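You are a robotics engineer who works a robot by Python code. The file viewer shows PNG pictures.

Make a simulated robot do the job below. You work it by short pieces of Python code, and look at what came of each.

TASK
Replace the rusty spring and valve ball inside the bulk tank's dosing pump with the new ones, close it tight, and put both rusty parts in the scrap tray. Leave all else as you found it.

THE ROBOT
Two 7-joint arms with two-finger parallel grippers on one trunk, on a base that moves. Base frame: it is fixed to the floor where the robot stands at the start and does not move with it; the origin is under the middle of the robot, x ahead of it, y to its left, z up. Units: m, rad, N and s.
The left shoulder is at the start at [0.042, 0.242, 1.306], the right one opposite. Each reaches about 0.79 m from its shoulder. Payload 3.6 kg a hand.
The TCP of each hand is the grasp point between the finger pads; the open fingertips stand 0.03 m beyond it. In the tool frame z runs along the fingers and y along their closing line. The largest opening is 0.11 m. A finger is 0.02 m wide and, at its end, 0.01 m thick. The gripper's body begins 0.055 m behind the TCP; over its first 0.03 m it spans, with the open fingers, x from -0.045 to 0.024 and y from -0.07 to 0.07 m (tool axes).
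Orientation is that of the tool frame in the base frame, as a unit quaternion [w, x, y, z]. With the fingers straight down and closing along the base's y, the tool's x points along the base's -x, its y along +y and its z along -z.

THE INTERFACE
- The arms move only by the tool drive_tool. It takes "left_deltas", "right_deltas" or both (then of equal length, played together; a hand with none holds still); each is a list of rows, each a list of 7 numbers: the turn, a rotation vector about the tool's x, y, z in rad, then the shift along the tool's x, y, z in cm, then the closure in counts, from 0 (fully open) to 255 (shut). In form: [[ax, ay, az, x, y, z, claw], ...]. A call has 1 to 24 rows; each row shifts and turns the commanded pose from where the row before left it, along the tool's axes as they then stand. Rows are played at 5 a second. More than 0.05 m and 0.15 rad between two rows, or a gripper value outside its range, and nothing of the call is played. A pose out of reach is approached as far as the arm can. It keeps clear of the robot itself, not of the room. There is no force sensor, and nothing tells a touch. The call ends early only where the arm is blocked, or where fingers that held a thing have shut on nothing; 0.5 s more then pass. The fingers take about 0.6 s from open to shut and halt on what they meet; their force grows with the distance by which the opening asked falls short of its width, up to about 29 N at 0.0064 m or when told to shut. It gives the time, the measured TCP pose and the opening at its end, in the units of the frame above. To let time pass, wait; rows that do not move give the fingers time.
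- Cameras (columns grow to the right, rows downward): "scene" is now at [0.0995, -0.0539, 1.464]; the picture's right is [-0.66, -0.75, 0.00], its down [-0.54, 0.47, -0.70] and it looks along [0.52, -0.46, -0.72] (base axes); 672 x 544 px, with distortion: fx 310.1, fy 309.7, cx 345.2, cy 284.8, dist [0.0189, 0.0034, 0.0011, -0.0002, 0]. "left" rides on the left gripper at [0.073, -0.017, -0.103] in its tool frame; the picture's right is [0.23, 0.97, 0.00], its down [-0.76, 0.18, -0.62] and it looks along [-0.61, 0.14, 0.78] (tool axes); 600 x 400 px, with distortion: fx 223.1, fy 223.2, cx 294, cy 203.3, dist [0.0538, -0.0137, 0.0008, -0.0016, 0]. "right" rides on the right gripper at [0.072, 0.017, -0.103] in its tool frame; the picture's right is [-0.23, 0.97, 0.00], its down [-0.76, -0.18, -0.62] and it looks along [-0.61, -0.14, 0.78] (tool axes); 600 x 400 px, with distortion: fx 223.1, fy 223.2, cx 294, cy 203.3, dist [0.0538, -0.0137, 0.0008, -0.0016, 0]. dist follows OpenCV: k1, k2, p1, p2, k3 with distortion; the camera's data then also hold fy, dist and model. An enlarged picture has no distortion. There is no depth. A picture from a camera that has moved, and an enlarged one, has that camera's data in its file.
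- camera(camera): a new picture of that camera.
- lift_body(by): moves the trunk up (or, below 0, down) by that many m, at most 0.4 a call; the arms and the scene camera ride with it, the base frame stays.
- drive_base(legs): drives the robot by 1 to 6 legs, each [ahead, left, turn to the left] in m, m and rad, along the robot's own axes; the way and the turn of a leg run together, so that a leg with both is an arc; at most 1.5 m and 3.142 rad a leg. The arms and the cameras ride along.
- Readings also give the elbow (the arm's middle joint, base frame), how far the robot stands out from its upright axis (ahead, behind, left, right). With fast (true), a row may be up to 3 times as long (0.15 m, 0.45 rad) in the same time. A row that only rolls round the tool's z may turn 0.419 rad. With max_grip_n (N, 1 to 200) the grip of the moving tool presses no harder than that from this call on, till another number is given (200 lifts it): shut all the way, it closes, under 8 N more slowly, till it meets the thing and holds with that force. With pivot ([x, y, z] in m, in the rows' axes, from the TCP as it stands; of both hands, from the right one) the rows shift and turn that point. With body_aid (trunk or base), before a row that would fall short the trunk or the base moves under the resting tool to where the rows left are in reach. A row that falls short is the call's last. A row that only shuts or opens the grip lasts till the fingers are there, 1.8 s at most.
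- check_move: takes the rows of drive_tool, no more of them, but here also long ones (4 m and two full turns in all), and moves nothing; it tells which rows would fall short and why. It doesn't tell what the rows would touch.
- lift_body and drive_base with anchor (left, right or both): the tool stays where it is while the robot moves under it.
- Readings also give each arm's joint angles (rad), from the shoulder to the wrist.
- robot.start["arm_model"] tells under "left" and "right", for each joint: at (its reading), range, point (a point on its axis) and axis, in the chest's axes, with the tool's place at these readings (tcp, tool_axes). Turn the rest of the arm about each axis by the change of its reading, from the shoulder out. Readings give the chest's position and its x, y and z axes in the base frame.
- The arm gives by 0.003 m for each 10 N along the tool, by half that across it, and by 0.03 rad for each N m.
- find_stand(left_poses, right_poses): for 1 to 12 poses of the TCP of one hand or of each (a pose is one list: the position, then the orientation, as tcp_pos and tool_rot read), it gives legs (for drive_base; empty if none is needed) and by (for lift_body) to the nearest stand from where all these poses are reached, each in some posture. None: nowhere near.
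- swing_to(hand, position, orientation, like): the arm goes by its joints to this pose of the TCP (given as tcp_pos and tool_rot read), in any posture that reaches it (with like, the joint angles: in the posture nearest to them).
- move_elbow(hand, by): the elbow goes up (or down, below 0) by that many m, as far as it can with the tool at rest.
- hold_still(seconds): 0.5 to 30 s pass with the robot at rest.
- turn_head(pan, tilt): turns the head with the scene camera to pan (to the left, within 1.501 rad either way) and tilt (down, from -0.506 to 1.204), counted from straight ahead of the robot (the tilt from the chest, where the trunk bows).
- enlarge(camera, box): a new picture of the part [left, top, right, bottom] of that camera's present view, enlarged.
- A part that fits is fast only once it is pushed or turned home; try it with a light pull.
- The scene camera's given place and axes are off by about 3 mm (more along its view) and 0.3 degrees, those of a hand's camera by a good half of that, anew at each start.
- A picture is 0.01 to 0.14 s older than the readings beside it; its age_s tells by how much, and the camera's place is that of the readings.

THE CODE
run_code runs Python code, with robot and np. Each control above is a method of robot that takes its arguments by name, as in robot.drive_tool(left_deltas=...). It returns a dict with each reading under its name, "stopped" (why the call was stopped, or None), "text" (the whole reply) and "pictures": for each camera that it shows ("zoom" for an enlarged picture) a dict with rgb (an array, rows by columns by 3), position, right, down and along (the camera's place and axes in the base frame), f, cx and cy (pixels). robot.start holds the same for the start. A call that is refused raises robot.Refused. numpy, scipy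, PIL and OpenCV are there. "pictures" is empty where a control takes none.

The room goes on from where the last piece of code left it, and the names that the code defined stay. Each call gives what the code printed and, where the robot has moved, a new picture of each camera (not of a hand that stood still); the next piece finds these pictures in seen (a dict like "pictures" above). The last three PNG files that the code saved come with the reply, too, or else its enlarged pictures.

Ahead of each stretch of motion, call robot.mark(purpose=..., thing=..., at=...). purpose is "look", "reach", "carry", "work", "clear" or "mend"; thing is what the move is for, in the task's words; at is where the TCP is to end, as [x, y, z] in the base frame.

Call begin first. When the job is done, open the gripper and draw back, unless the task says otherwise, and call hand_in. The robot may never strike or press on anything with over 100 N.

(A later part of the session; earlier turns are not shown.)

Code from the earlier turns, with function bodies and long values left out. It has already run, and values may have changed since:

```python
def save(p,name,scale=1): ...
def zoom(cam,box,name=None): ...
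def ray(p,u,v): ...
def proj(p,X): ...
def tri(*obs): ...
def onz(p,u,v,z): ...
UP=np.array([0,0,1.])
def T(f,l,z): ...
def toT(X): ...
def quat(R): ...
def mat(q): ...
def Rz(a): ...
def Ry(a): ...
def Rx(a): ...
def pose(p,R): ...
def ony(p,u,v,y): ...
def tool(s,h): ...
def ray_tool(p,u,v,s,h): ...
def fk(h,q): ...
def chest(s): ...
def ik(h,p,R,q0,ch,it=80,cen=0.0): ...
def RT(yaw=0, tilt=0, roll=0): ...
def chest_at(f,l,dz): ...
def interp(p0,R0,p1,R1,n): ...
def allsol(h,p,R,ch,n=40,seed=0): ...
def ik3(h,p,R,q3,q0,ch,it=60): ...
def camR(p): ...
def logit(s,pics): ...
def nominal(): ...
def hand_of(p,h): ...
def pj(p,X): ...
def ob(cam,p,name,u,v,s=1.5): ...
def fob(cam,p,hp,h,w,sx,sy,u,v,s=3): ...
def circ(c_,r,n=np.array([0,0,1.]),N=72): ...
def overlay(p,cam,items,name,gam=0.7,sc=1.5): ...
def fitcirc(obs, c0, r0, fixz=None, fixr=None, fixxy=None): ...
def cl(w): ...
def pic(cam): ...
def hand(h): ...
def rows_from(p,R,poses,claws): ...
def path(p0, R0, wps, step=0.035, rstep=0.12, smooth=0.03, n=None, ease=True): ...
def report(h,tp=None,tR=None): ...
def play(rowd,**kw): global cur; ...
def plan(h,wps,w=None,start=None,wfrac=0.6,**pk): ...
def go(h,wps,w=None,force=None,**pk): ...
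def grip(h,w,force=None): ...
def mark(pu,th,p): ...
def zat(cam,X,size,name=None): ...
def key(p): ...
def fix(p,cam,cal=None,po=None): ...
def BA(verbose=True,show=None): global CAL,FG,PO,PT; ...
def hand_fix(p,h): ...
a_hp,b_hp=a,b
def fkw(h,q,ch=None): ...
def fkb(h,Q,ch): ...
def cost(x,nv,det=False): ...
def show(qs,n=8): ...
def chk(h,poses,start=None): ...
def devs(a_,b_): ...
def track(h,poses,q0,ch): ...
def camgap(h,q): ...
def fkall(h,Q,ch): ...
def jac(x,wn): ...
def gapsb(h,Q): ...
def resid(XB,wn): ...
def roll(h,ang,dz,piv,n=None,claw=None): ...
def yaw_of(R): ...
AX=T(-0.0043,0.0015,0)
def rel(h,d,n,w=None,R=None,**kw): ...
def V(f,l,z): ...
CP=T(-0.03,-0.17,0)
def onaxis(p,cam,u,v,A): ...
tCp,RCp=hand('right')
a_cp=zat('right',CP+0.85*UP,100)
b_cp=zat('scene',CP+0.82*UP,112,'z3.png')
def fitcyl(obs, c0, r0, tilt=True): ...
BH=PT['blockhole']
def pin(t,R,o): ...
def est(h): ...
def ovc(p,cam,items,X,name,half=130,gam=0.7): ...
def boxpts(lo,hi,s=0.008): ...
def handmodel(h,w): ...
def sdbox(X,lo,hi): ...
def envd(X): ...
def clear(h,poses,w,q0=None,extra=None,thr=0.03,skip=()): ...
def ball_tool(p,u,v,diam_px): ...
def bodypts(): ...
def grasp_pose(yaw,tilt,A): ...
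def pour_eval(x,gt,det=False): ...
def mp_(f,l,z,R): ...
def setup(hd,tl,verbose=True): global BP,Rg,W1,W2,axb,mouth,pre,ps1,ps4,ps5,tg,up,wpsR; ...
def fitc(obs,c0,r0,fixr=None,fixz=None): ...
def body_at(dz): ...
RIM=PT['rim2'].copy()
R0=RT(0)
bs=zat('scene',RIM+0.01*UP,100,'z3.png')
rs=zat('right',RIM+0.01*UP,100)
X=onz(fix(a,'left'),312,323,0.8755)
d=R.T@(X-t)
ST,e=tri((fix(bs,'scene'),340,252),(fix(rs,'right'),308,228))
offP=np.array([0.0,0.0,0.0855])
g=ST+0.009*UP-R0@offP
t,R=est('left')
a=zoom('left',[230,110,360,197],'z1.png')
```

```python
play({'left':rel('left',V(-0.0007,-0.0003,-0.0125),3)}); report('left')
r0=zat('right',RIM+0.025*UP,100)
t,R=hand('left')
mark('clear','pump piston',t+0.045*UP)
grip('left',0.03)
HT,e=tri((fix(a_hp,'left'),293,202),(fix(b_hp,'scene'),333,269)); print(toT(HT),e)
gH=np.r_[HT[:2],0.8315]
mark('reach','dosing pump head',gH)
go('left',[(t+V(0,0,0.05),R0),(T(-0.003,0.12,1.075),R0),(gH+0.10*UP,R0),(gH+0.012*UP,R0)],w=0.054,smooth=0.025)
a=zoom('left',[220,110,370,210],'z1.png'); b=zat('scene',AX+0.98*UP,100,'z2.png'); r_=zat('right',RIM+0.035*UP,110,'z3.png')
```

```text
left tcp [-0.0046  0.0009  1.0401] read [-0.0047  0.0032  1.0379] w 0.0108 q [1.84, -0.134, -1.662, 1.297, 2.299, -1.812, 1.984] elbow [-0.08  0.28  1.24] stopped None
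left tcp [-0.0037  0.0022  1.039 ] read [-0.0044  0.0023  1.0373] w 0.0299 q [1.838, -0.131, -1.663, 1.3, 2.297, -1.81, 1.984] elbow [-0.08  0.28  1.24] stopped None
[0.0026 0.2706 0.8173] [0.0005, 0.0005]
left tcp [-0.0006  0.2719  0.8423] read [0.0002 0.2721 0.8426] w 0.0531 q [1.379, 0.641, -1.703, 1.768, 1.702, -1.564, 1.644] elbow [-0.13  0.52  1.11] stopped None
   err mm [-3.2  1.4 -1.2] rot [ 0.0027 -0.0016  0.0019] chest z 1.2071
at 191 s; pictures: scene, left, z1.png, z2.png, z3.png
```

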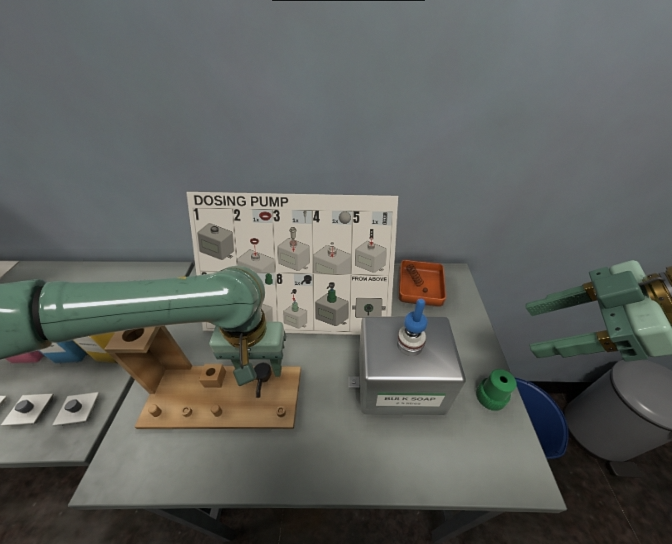

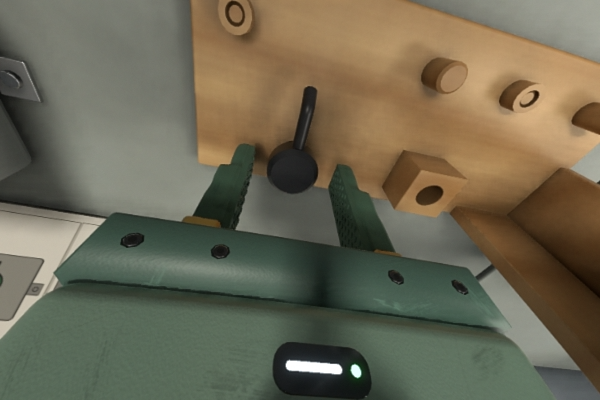

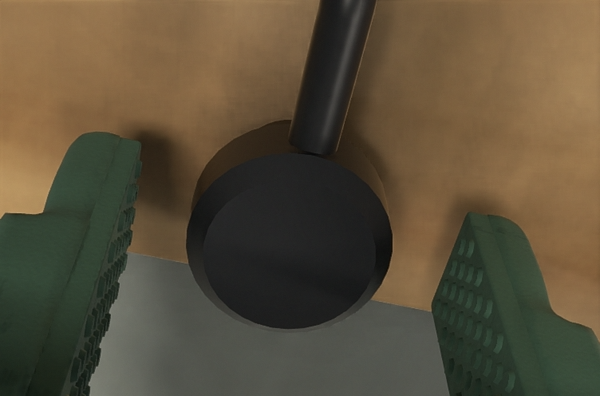

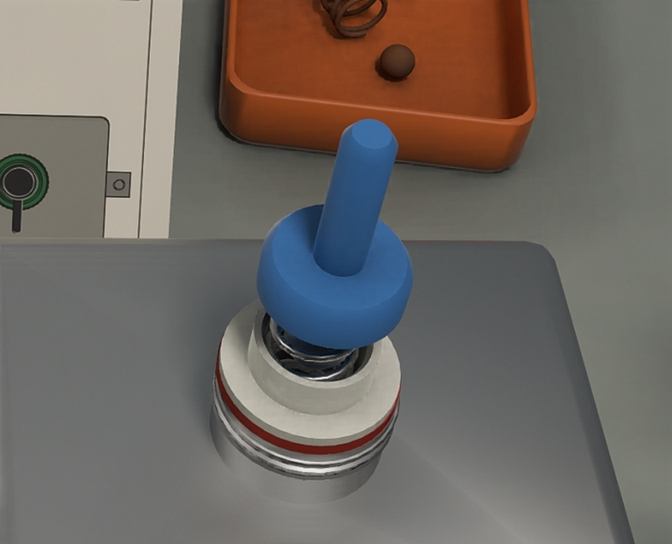

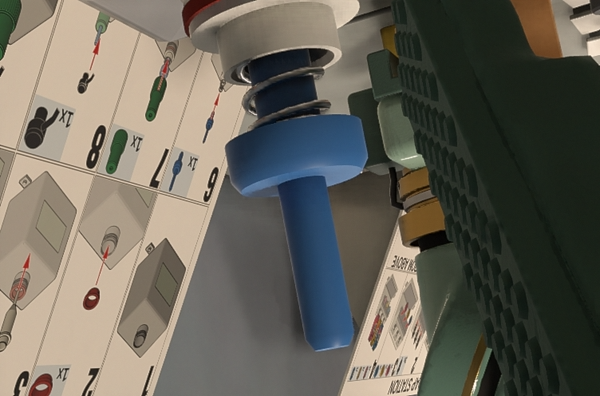

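```python
a_hd=a
STEM,e=tri((fix(b,'scene'),371,135),(fix(r_,'right'),330,348)); print('stem',toT(STEM),e)
save(a_cp,'z1.png')
RK=RT(88); gK=np.r_[tCp[:2],0.850]+V(0.0005,0.0005,0); print(toT(gK))
t,R=hand('right')
wpK=[(gK+V(0,-0.003,0.09),RT(85,8)),(gK+0.045*UP,RK),(gK+0.02*UP,RK)]
qe=clear('right',path(t,R,wpK+[(gK,RK)],smooth=0.02),0.065,thr=0.025)
wpK2=[(gK+0.17*UP,RK),(T(-0.015,-0.10,1.12),RK),(AX+1.12*UP,RK),(AX+1.0*UP,RK)]
qe=clear('right',path(gK,RK,wpK2),0.043,qe,thr=0.0,skip=('collar',))
qe=clear('right',[(AX+0.995*UP,RT(0,0,r)) for r in np.linspace(-88,62,15)],0.043,qe,thr=0.0)
qe=clear('right',[(AX+0.995*UP,RT(0,0,r)) for r in np.linspace(62,-285,30)],0.043,qe,thr=0.0)
```

```text
stem [-0.004   0.0021  1.0272] [0.0002, 0.0002]
[-0.0308 -0.1687  0.85  ]
10 rows; ik err 0.0009 joint margin [1.74 1.09 1.19 0.4  0.6  1.09 2.45] gap [0.09  0.11  0.111] q end [ 1.1   1.01 -1.37  1.94  1.67 -1.67 -0.09]
   [(('finger', 'collar'), (0.0043, 9))]
16 rows; ik err 0.0005 joint margin [1.11 0.95 1.14 0.42 0.3  0.64 2.46] gap [0.061 0.106 0.111] q end [ 1.54  0.55 -1.43  1.9   2.15 -2.05  0.49]
   []
15 rows; ik err 0.0002 joint margin [1.09 0.94 0.72 0.62 0.73 0.81 0.11] gap [0.07  0.11  0.102] q end [ 1.88  0.53 -1.85  1.89  2.14 -1.61  2.9 ]
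   []
30 rows; ik err 0.0085 joint margin [1.09 0.81 0.72 0.62 0.41 0.   0.11] gap [0.07  0.077 0.089] q end [ 1.13  0.4  -0.93  1.89  2.45 -2.86 -2.45]
   []
at 191 s; pictures: z1.png
```

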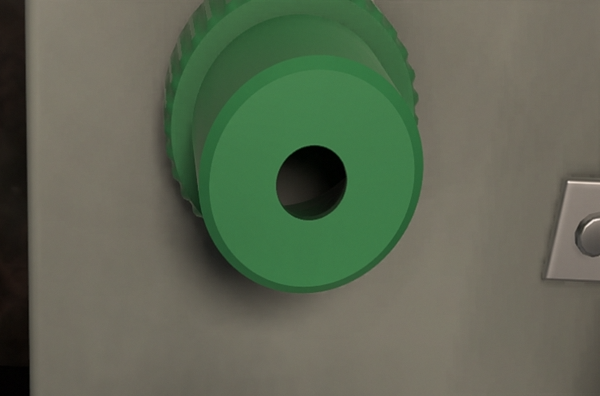

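```python
CT,e=tri((fix(a_cp,'right'),311.5,183),(fix(b_cp,'scene'),369,227)); print(toT(CT),e)
gK=np.r_[CT[:2],0.850]
wpK=[(gK+V(0,-0.003,0.09),RT(85,8)),(gK+0.045*UP,RK),(gK+0.012*UP,RK)]
mark('reach','pump collar',gK)
cur=robot.move_elbow(hand='right',by=0.025); report('right')
go('right',wpK,smooth=0.02,w=0.064)
t,R=est('right'); print(R.T@(CT-t))
a=zoom('right',[195,120,395,253],'z1.png'); b=zat('scene',CP+0.82*UP,112,'z2.png')
```

```text
[-0.032  -0.1685  0.8511] [0.0005, 0.0005]
right tcp [-0.0385 -0.1729  1.0195] read [-0.0377 -0.1724  1.02  ] w 0.0647 q [1.986, 1.497, -2.042, 2.11, 2.356, -0.96, -0.672] elbow [-0.33 -0.44  1.21] stopped None
right tcp [-0.0323 -0.1703  0.8627] read [-0.0332 -0.1697  0.8622] w 0.0651 q [1.756, 0.956, -2.162, 1.969, 1.719, -1.248, -0.134] elbow [-0.18 -0.37  1.2 ] stopped None
   err mm [-0.2 -1.8  0.7] rot [-0.0025  0.0032  0.0013] chest z 1.2077
[-0.0015 -0.0007  0.0114]
at 194 s; pictures: scene, right, z1.png, z2.png
```

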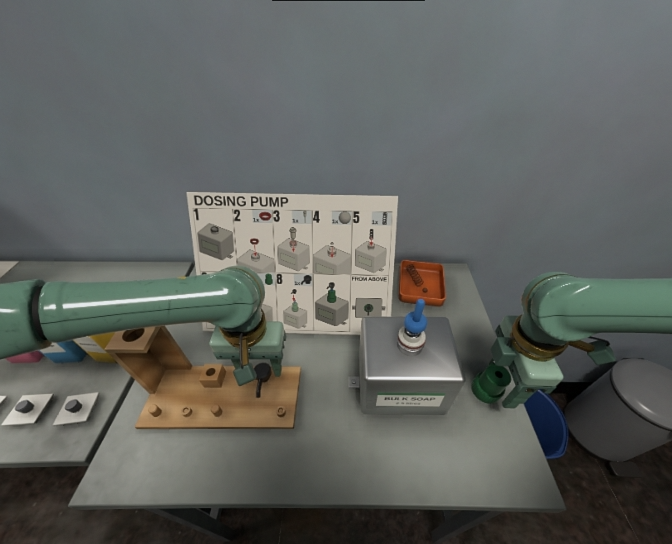

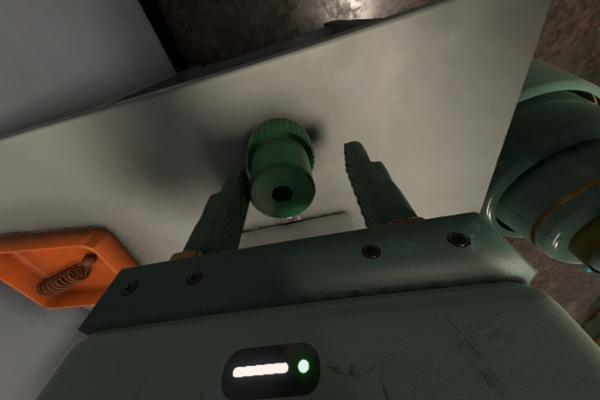

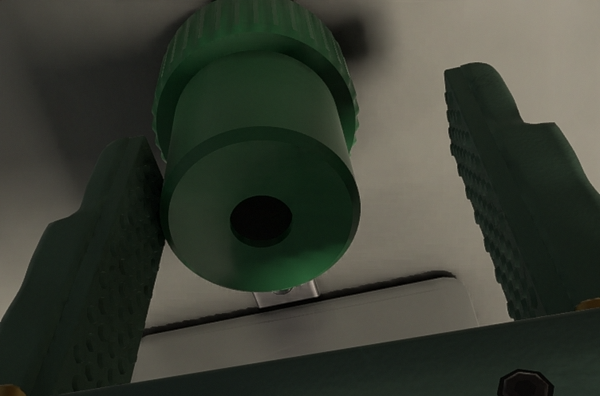

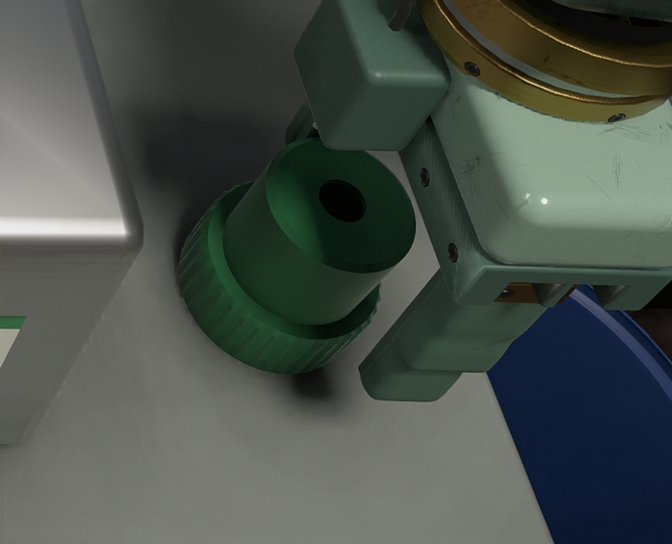

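```python
a_k0,b_k0=a,b
a=zoom('right',[195,100,395,233],'z1.png'); b=zat('scene',CP+0.82*UP,112,'z2.png')
X,e=tri((fix(a_k0,'right'),261,221),(fix(b_k0,'scene'),342,200)); print(toT(X),e)
overlay(b,'scene',[circ(np.r_[X[:2],0.849],0.0215),circ(np.r_[X[:2],0.7825],0.0272)],'z3.png')
for p_,R_ in path(*fkw('right',[1.986,1.497,-2.042,2.11,2.356,-0.96,-0.672])[:2],wpK,smooth=0.02): print(toT(p_+0.029*R_[:,2]))
print(cur['text'])
```

```text
[-0.0219 -0.1636  0.8512] [0.0001, 0.0001]
[-0.0323 -0.1539  0.9921]
[-0.0323 -0.156   0.976 ]
[-0.0323 -0.1584  0.9603]
[-0.0322 -0.161   0.9449]
[-0.032  -0.1638  0.9298]
[-0.0318 -0.1666  0.914 ]
[-0.0319 -0.1681  0.8848]
[-0.032  -0.1685  0.8503]
[-0.032  -0.1685  0.833 ]
time: 194.5
left_tcp_pos: [0.5227, -0.3903, 0.8418]
left_tool_rot: [0.002, 0.118, 0.993, 0.0]
left_gripper_width: 0.0531
left_joint angles: [1.379, 0.641, -1.703, 1.768, 1.7, -1.562, 1.644]
left_elbow: [0.4513, -0.122, 1.1179]
right_tcp_pos: [0.3861, -0.8112, 0.8622]
right_tool_rot: [-0.002, -0.606, 0.796, 0.001]
right_gripper_width: 0.0651
right_joint angles: [1.756, 0.956, -2.162, 1.969, 1.719, -1.248, -0.134]
right_elbow: [0.197, -0.9764, 1.1963]
right joints allow a turn about the tool's z of: [3.142, -2.793]
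trunk travel left (down, up): [-0.32, 0.443]
robot x, y, heading: [0.0498, -0.4437, -0.228]
stands out: [0.502, 0.299, 0.472, 0.559]
chest position: [0.0943, -0.4539, 1.2077]
chest axes: [[0.9651, -0.2273, -0.1302], [0.2293, 0.9734, 0.0001], [0.1267, -0.03, 0.9915]]
head pan, tilt: [0.002, 0.799]
at 194 s; pictures: z1.png, z2.png, z3.png
```

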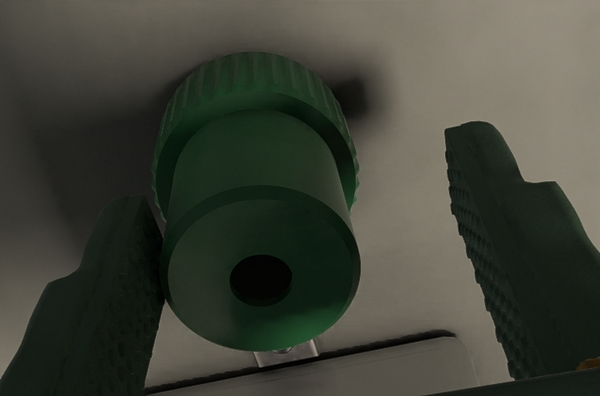

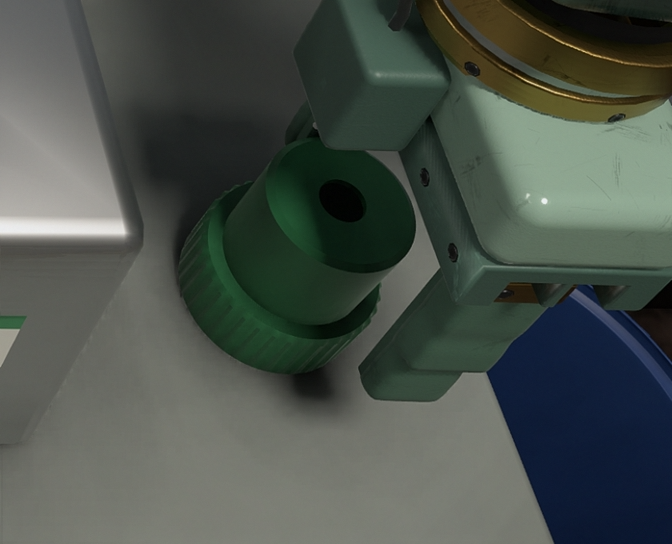

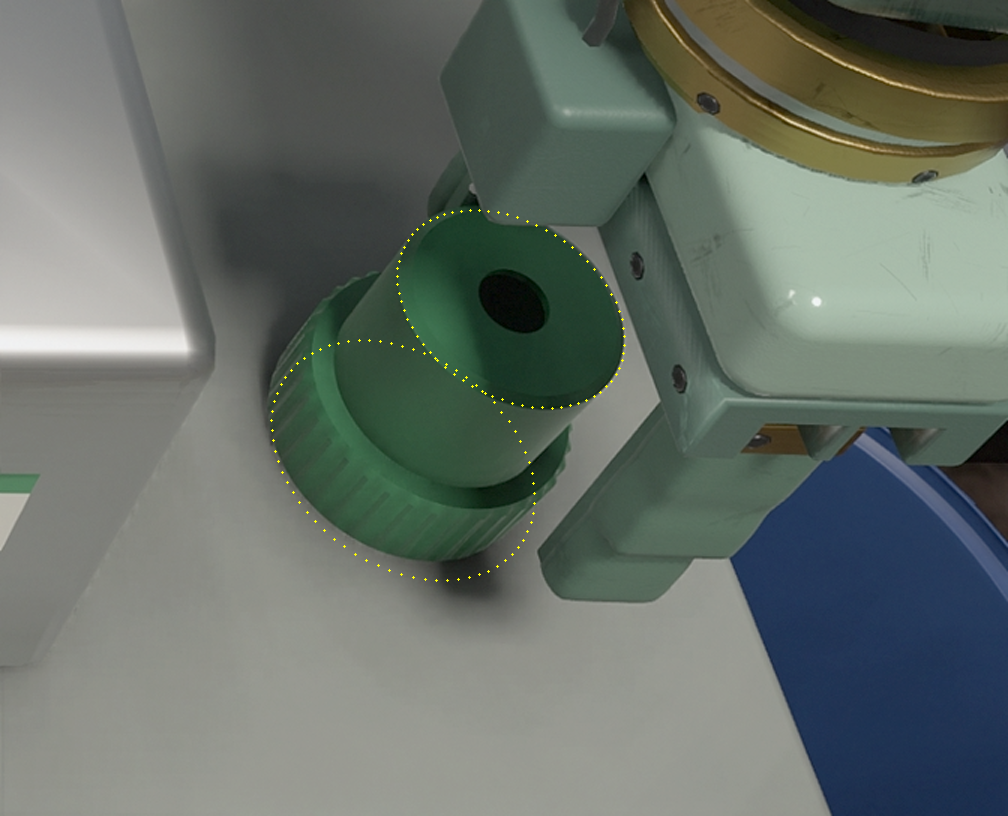

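```python
mark('mend','pump collar',np.r_[X[:2],0.862])
play({'right':rel('right',V(0.0135,0.006,0),4)}); report('right')
a=zoom('right',[195,100,395,233],'z1.png'); b=zat('scene',CP+0.82*UP,112,'z2.png')
```

```text
right tcp [-0.0201 -0.165   0.863 ] read [-0.0184 -0.1663  0.8615] w 0.0648 q [1.747, 0.92, -2.147, 1.915, 1.747, -1.244, -0.157] elbow [-0.17 -0.36  1.2 ] stopped None
at 196 s; pictures: scene, right, z1.png, z2.png
```

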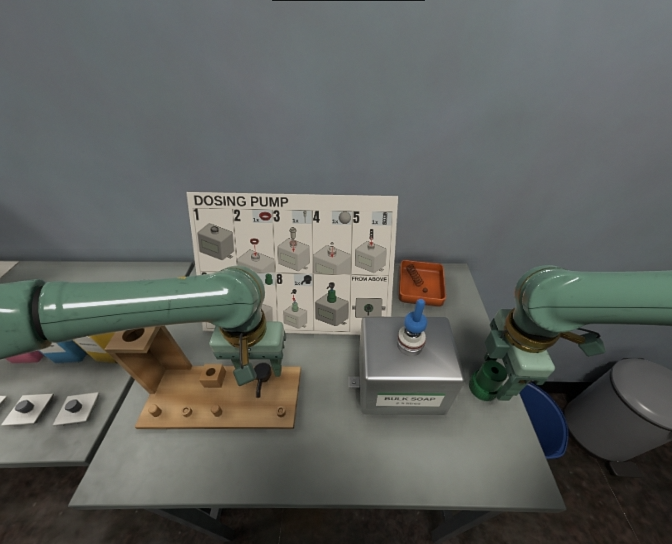

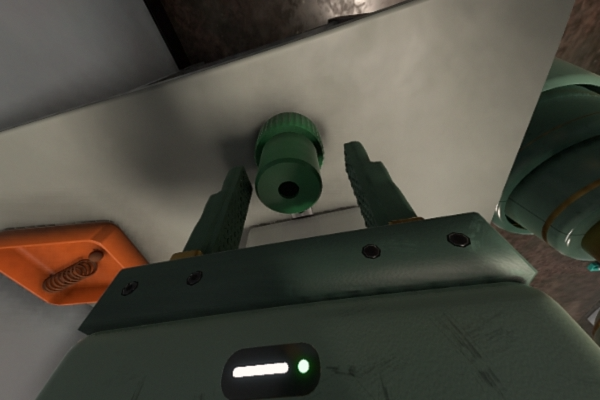

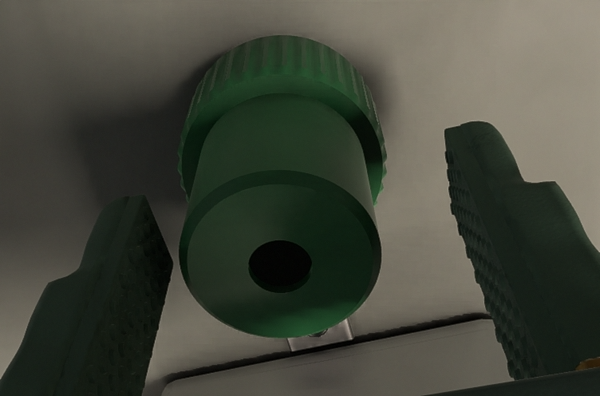

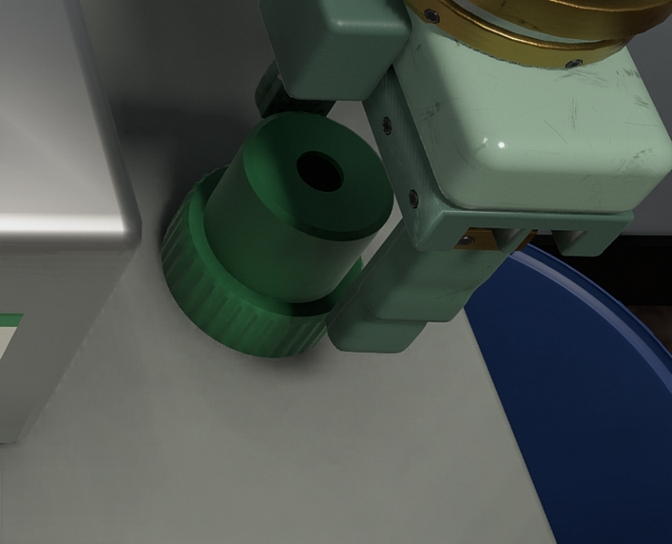

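```python
a1=zoom('right',[195,100,395,233]); b1=zat('scene',CP+0.82*UP,112)
X,e=tri((fix(a,'right'),280,266),(fix(b,'scene'),320,171)); print(toT(X),e)
its=[circ(np.r_[X[:2],X[2]-0.002],0.0215),circ(np.r_[X[:2],0.7825],0.0272),circ(X,0.007,N=20)]
overlay(b1,'scene',its,'z1.png'); overlay(a1,'right',its,'z2.png')
t,R=est('right'); print(R.T@(X-t))
```

```text
[-0.014  -0.16    0.8507] [0.0006, 0.0006]
[-0.0059 -0.0051  0.0116]
at 196 s; pictures: z1.png, z2.png
```

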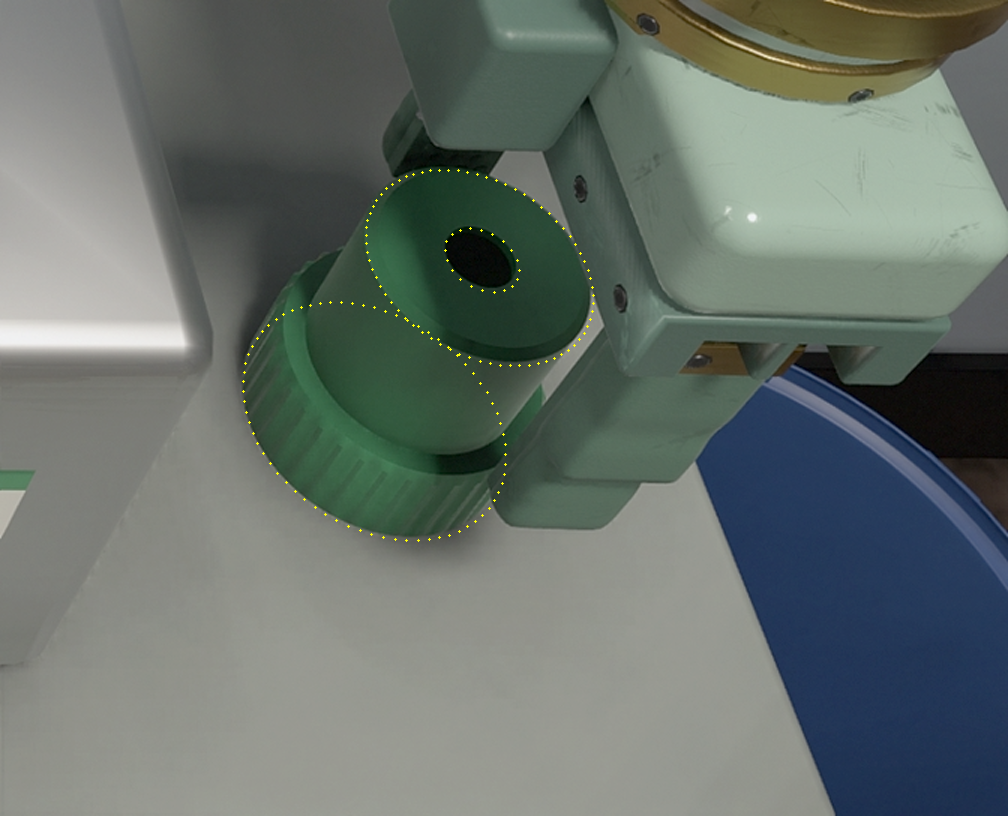

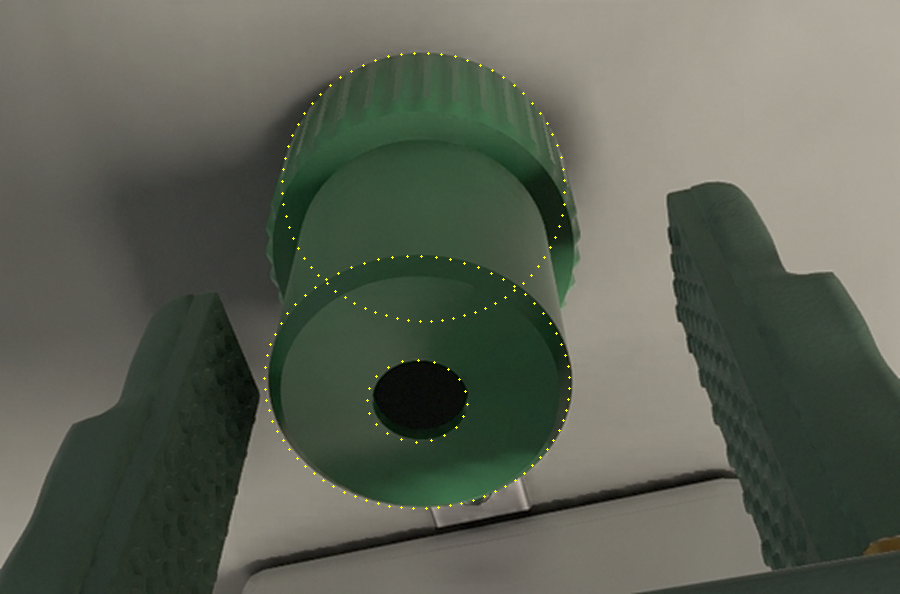

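```python
CT=X; d=np.r_[CT[:2],0.850]-t
mark('reach','pump collar',t+d)
play({'right':rel('right',d,3,w=0.056)}); report('right')
t,R=est('right'); print(R.T@(CT-t))
a=zoom('right',[195,100,395,233],'z1.png')
```

```text
right tcp [-0.0139 -0.1588  0.8511] read [-0.0148 -0.1596  0.8509] w 0.0558 q [1.714, 0.885, -2.142, 1.876, 1.733, -1.222, -0.162] elbow [-0.16 -0.36  1.19] stopped None
[ 0.0008 -0.0004  0.0003]
at 197 s; pictures: scene, right, z1.png
```

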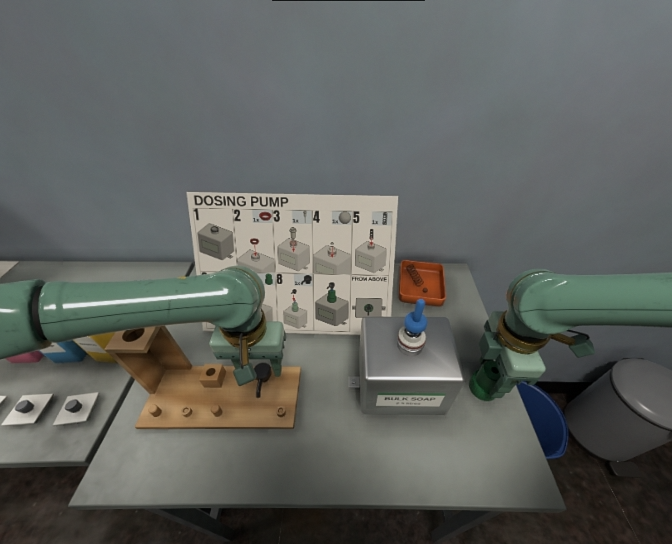

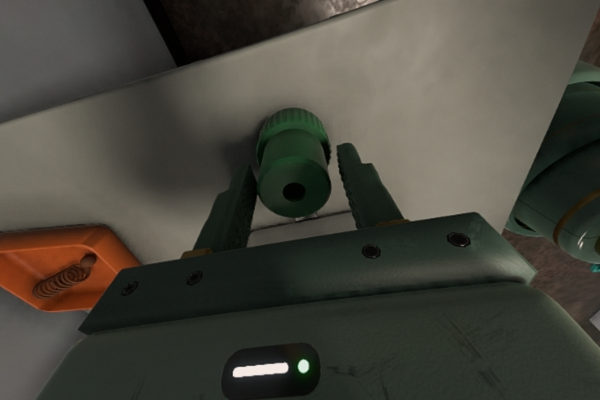

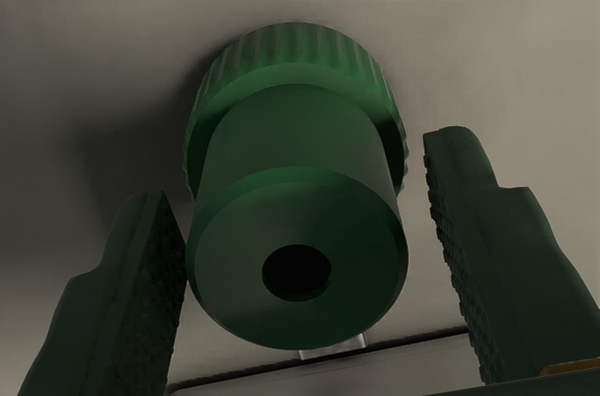

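```python
grip('right',0,force=200); tK,RK_=est('right'); a_k1=zoom('right',[195,100,395,233],'z3.png')
offK=np.array([0.0005,0,0.0003]); AXs=T(-0.0042,0.0017,0)
g=AXs+1.112*UP-RK@offK
mark('carry','pump collar',AXs+1.0*UP)
go('right',[(tK+0.16*UP,RK),(T(-0.01,-0.12,1.135),RK),(g+0.025*UP,RK),(g,RK)],step=0.03,smooth=0.03)
t,R=est('right'); print(toT(t+R@offK)-toT(AXs))
a=zoom('right',[195,60,395,193],'z1.png'); b=zat('scene',AX+1.03*UP,150,'z2.png')
```

```text
right tcp [-0.0135 -0.159   0.8515] read [-0.0143 -0.1599  0.8513] w 0.0419 q [1.714, 0.885, -2.14, 1.874, 1.737, -1.222, -0.164] elbow [-0.16 -0.36  1.19] stopped None
right tcp [-0.0058  0.0032  1.11  ] read [-0.0046  0.0026  1.1099] w 0.0419 q [2.274, 0.487, -1.969, 1.85, 2.506, -1.611, 0.159] elbow [-0.13 -0.25  1.35] stopped None
   err mm [-1.7  1.  -2.3] rot [-0.0034 -0.0056  0.0015] chest z 1.2076
[-0.0011  0.0007  1.1097]
at 201 s; pictures: scene, right, z3.png, z1.png, z2.png
```

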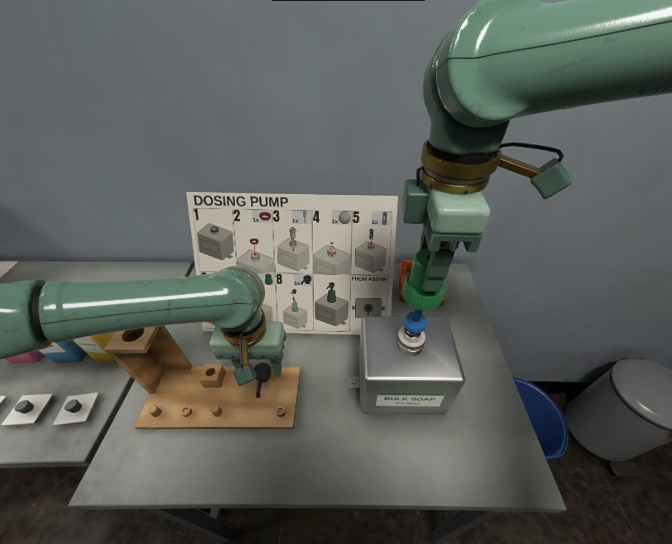

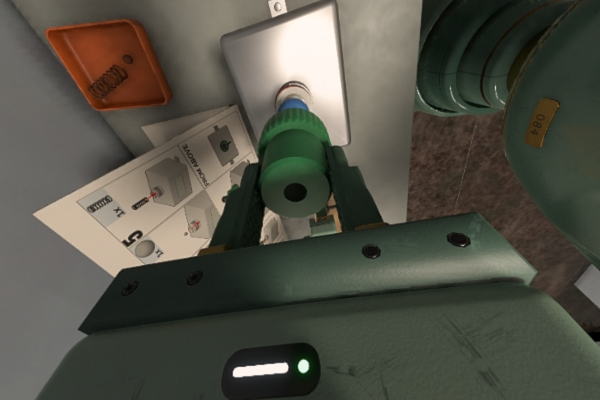

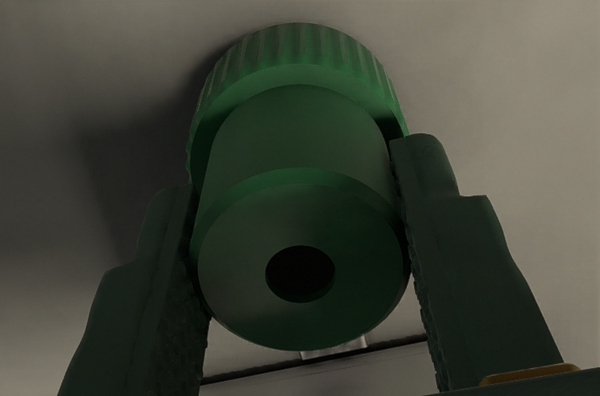

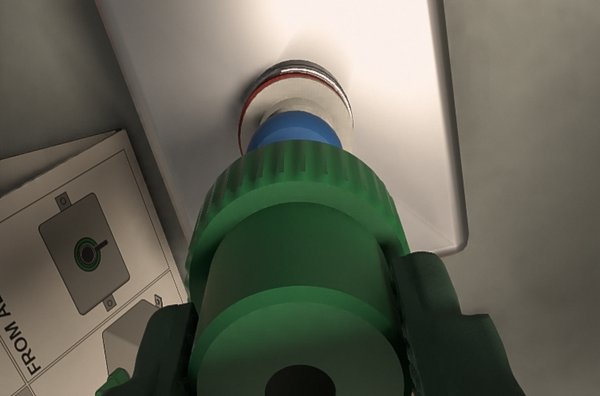

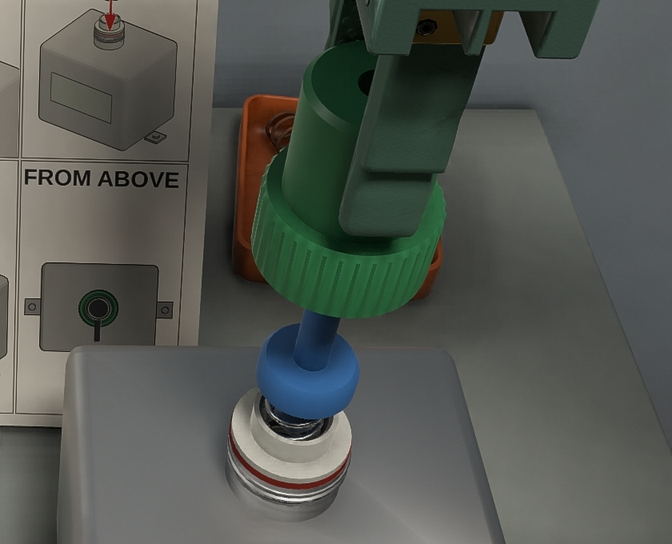

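```python
rows=rel('right',V(0.0006,-0.0004,-0.066),5)+rel('right',V(0,0,-0.007),1)
rows[0][:3]=[float(x) for x in R.T@V(0.002,0.003,0)]
play({'right':rows}); report('right',AXs+1.037*UP-RK@offK,RK)
t,R=est('right'); print(toT(t+R@offK)-toT(AXs), toT(t+R@(offK+[0,0,0.07]))-toT(AXs))
a=zoom('right',[235,140,355,220],'z1.png'); b=zat('scene',AX+0.98*UP,112,'z2.png')
```

```text
right tcp [-0.0036  0.0034  1.0358] read [-0.0029  0.0036  1.0364] w 0.0419 q [2.136, 0.48, -2.026, 1.892, 2.29, -1.463, 0.164] elbow [-0.11 -0.25  1.31] stopped None
   err mm [ 0.5  1.2 -1.5] rot [-0.0045 -0.0058  0.0016] chest z 1.2056
[0.0009 0.0013 1.0358] [0.0013 0.001  0.9658]
at 202 s; pictures: scene, right, z1.png, z2.png
```

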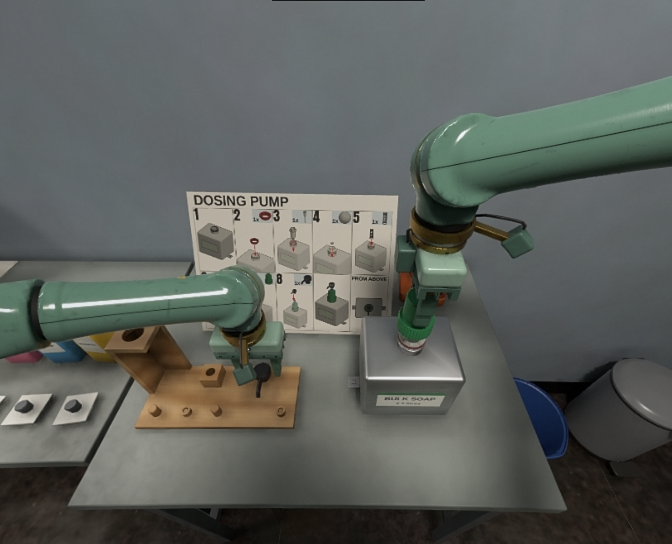

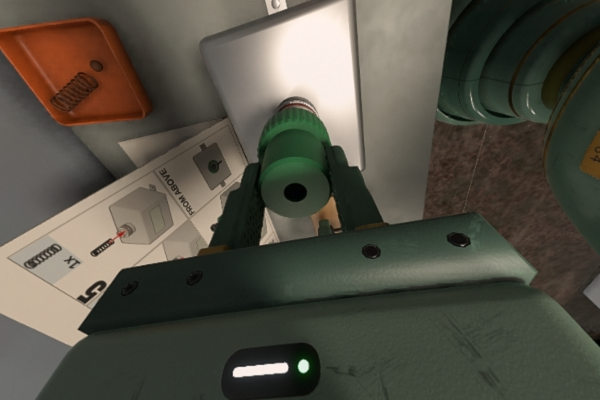

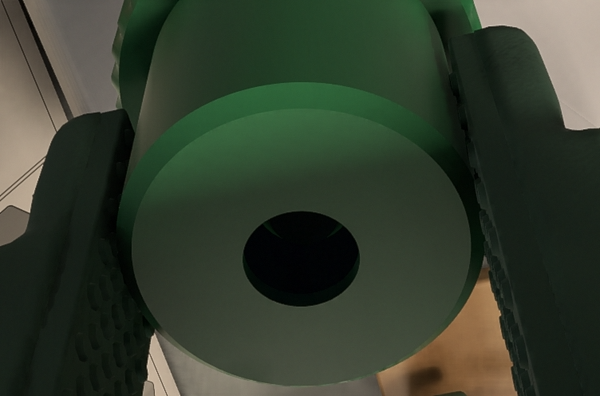

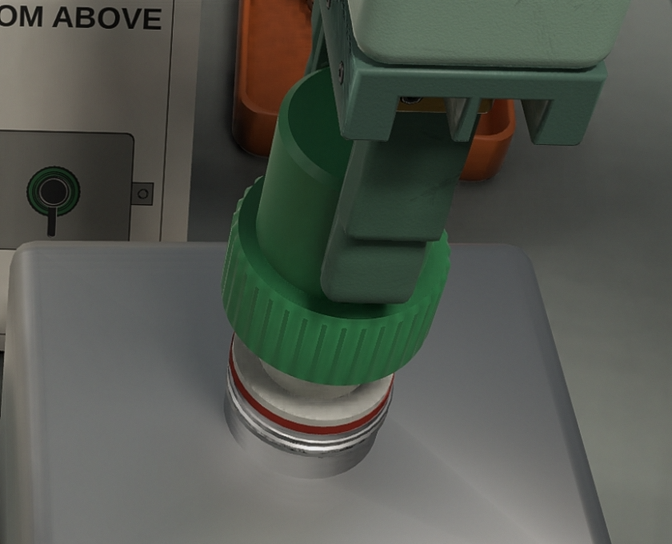

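```python
rows=rel('right',V(-0.0008,-0.0009,-0.002),1)+rel('right',V(0,0,-0.014),4)
rows[0][:3]=[float(x) for x in R.T@V(0.002,0.002,0)]
play({'right':rows}); report('right',AXs+1.02*UP-RK@offK,RK)
t,R=est('right'); print(toT(t+R@offK)-toT(AXs), toT(t+R@(offK+[0,0,0.07]))-toT(AXs))
a=zoom('right',[235,140,355,220],'z1.png'); b=zat('scene',AX+0.98*UP,112,'z2.png')
```

```text
right tcp [-0.0065  0.0024  1.0213] read [-0.0057  0.0012  1.0216] w 0.0419 q [2.107, 0.48, -2.035, 1.899, 2.257, -1.443, 0.166] elbow [-0.11 -0.25  1.3 ] stopped None
   err mm [-2.3  0.2  1. ] rot [-0.0032  0.0043  0.0003] chest z 1.2056
[-0.0019 -0.0004  1.0211] [-0.0022 -0.0006  0.9511]
at 204 s; pictures: scene, right, z1.png, z2.png
```

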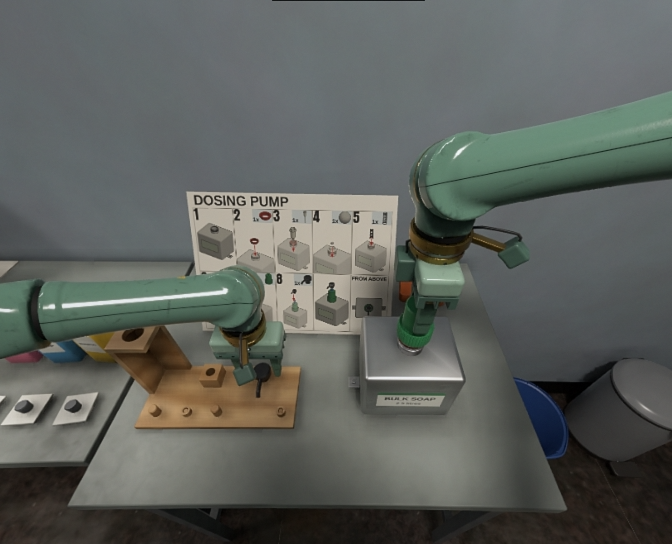

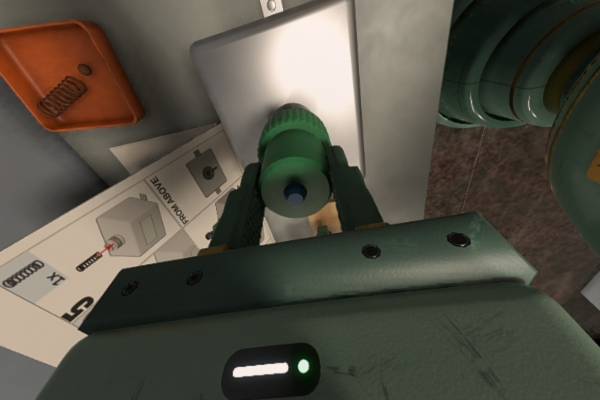

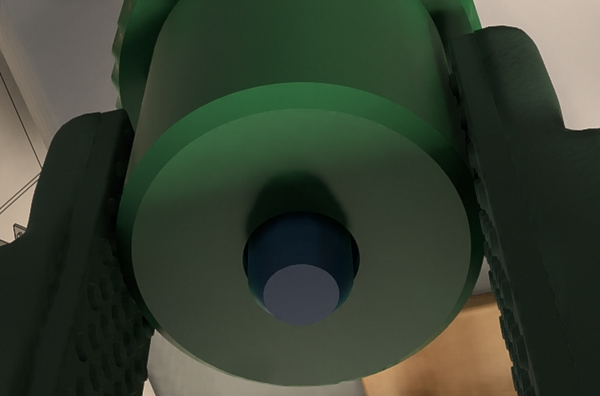

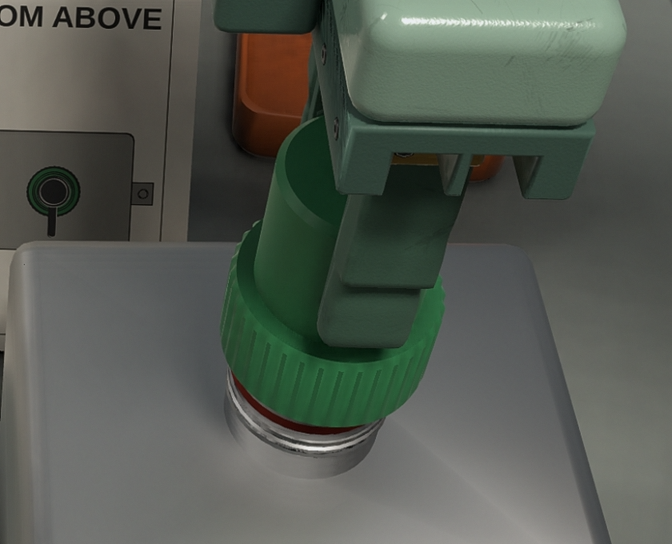

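```python
rows=rel('right',V(0.0014,0.0002,-0.002),1)+rel('right',V(0,0,-0.009),3)
rows[0][:3]=[float(x) for x in R.T@V(0.001,-0.002,0)]
play({'right':rows}); report('right',AXs+1.01*UP-RK@offK,RK)
t,R=est('right'); print(toT(t+R@offK)-toT(AXs), toT(t+R@(offK+[0,0,0.07]))-toT(AXs))
a=zoom('right',[195,100,395,233],'z1.png'); b=zat('scene',AX+0.95*UP,112,'z2.png')
```

```text
right tcp [-0.0043  0.0019  1.0112] read [-0.0041  0.0022  1.0105] w 0.0419 q [2.08, 0.48, -2.04, 1.895, 2.222, -1.424, 0.164] elbow [-0.11 -0.25  1.3 ] stopped None
   err mm [-0.1 -0.3  0.9] rot [ 0.0027 -0.0002 -0.0019] chest z 1.2056
[-0.     -0.0001  1.0105] [-0.      0.      0.9405]
at 205 s; pictures: scene, right, z1.png, z2.png
```

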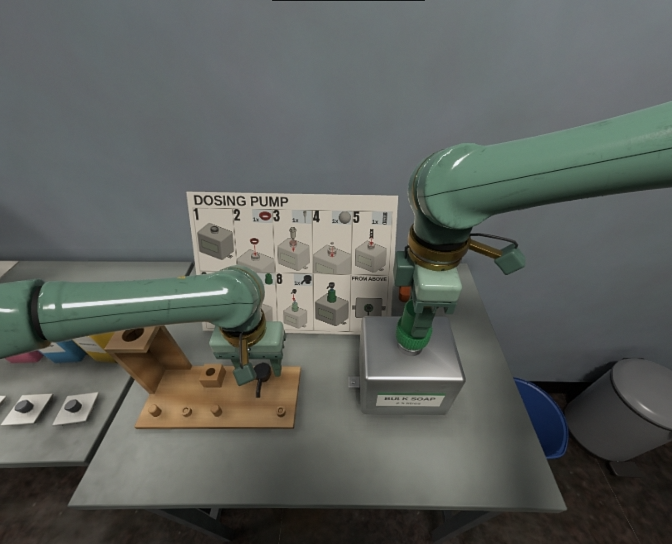

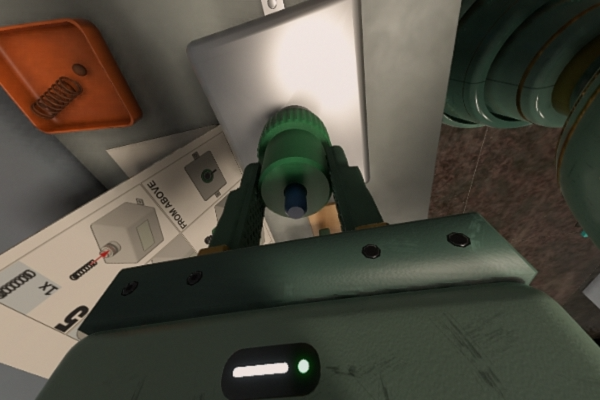

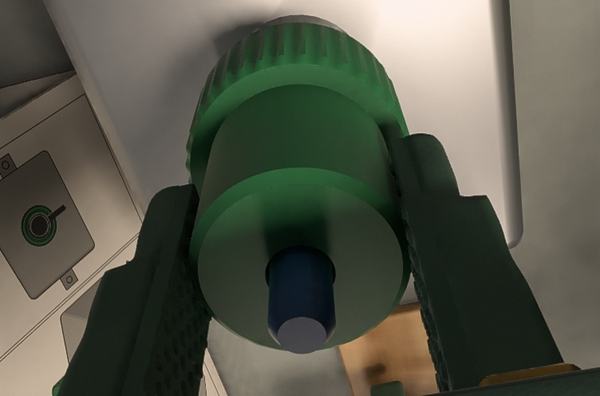

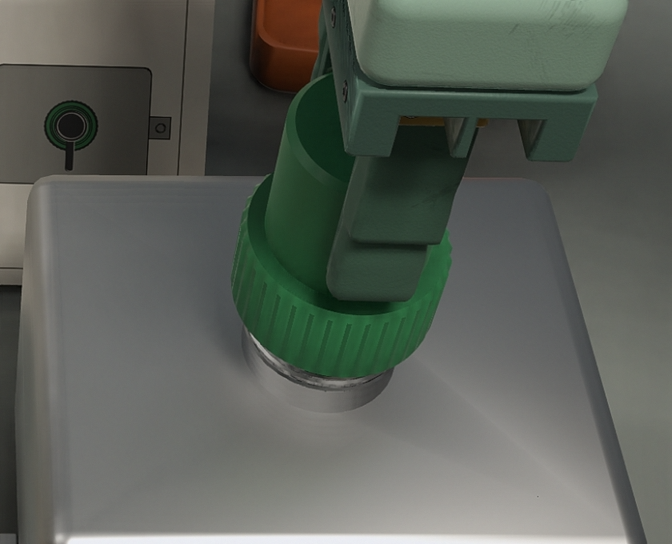

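```python
play({'right':rel('right',V(0,0,-0.0122),4)}); report('right')
b0=zat('scene',AX+0.95*UP,112,'z3.png')
mark('work','pump collar',AXs+0.991*UP)
rows=roll('right',2.75,-0.0016,[0.0005,0,0]); print(robot.check_move(right_deltas=rows)['text'])
play({'right':rows}); report('right'); t,R=hand('right'); print(yaw_of(R)); turned=2.75
a=zoom('right',[195,120,395,253],'z1.png'); b=zat('scene',AX+0.95*UP,112,'z2.png')
```

```text
right tcp [-0.0057  0.0033  1.0021] read [-0.0039  0.003   1.0004] w 0.0414 q [2.056, 0.476, -2.047, 1.894, 2.192, -1.408, 0.168] elbow [-0.1  -0.25  1.29] stopped None
every row is in reach
right tcp [-0.0056  0.0016  0.9995] read [-0.0045  0.0031  0.9995] w 0.0418 q [2.253, 0.346, -2.314, 1.892, 2.288, -1.119, 2.73] elbow [-0.11 -0.21  1.35] stopped None
[ 0.0205 -0.0902 69.2986]
at 210 s; pictures: scene, right, z3.png, z1.png, z2.png
```

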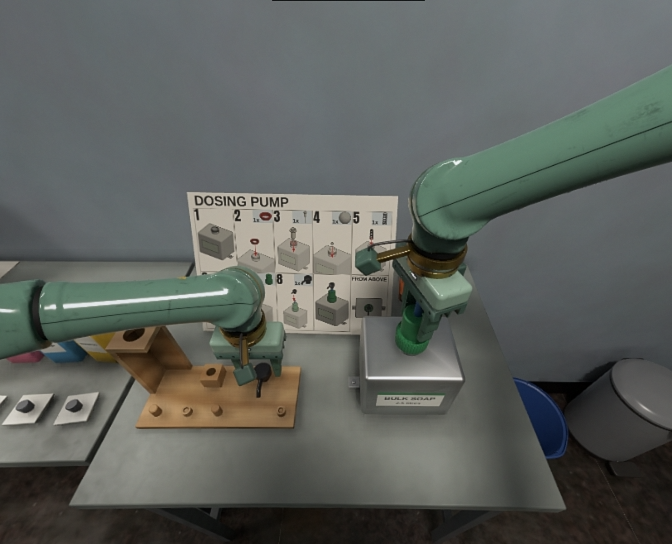

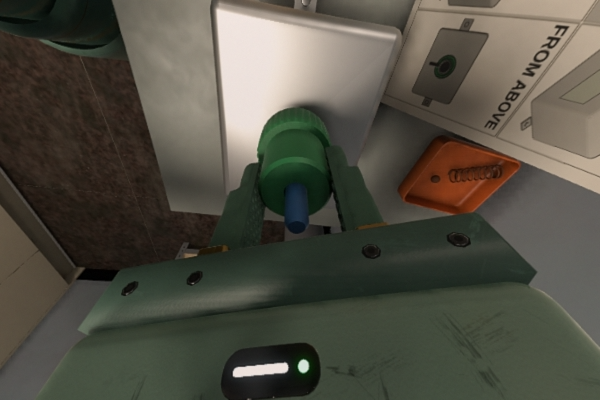

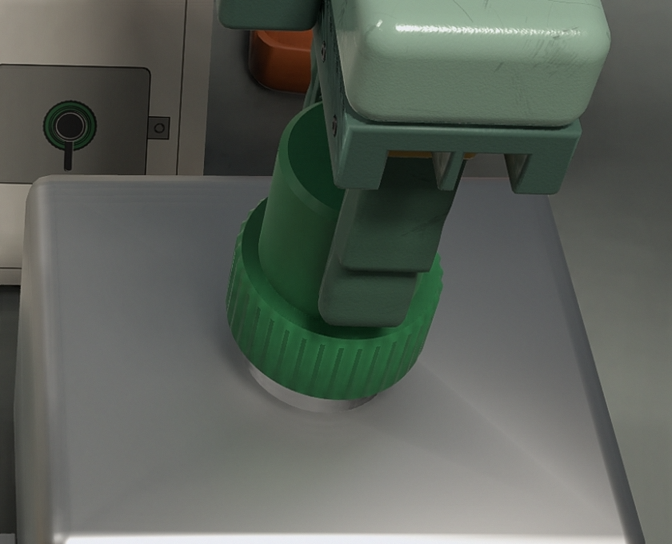

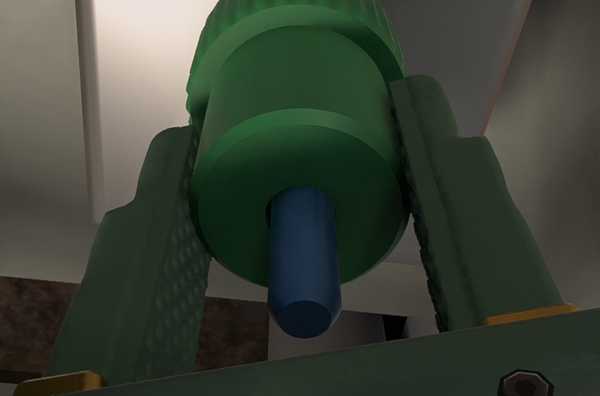

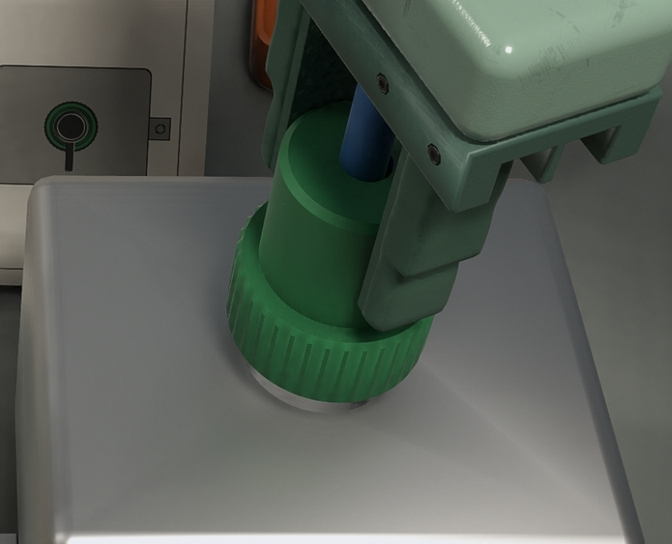

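```python
def rewind(ang,dz=0):
    n=int(np.ceil(abs(ang)/0.415))
    rows=[[0,0,0,0,0,dz,cl(0.06)],[0,0,0,0,0,0,cl(0.06)]]+[[0,0,-ang/n,0,0,0,cl(0.06)]]*n+[[0,0,0,0,0,0,cl(0.052)]]
    play({'right':rows}); report('right')
rewind(6.0,-0.1)
t,R=est('right'); d=R.T@(AXs+t[2]*UP-t); print('axis in tool',d)
a0=zoom('right',[195,120,395,253],'z3.png')
if np.linalg.norm(d[:2])<0.0025:
    grip('right',0); t,R=est('right'); d=R.T@(AXs+t[2]*UP-t); print(d)
    play({'right':roll('right',6.0,-0.003,[float(np.clip(d[0],-.001,.001)),0,0],n=22)},fast=True); report('right'); turned+=6.0
    t,R=hand('right'); print(yaw_of(R))
a=zoom('right',[195,120,395,253],'z1.png'); b=zat('scene',AX+0.95*UP,112,'z2.png')
```

```text
right tcp [-0.0037  0.0016  0.9974] read [-0.0046  0.0008  0.9973] w 0.0527 q [1.428, 0.539, -1.297, 1.894, 2.164, -2.196, -2.707] elbow [-0.11 -0.27  1.14] stopped None
axis in tool [0.0005 0.     0.    ]
right tcp [-0.0038  0.0015  0.9973] read [-0.0047  0.0008  0.9972] w 0.0423 q [1.426, 0.539, -1.297, 1.892, 2.164, -2.196, -2.709] elbow [-0.11 -0.27  1.14] stopped None
[0.0005 0.0001 0.    ]
right tcp [-0.0044  0.0014  0.9943] read [-0.004   0.0016  0.9938] w 0.0423 q [2.241, 0.346, -2.314, 1.892, 2.272, -1.112, 2.744] elbow [-0.11 -0.22  1.34] stopped None
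[-0.0422  0.0852 69.8022]
at 220 s; pictures: scene, right, z3.png, z1.png, z2.png
```

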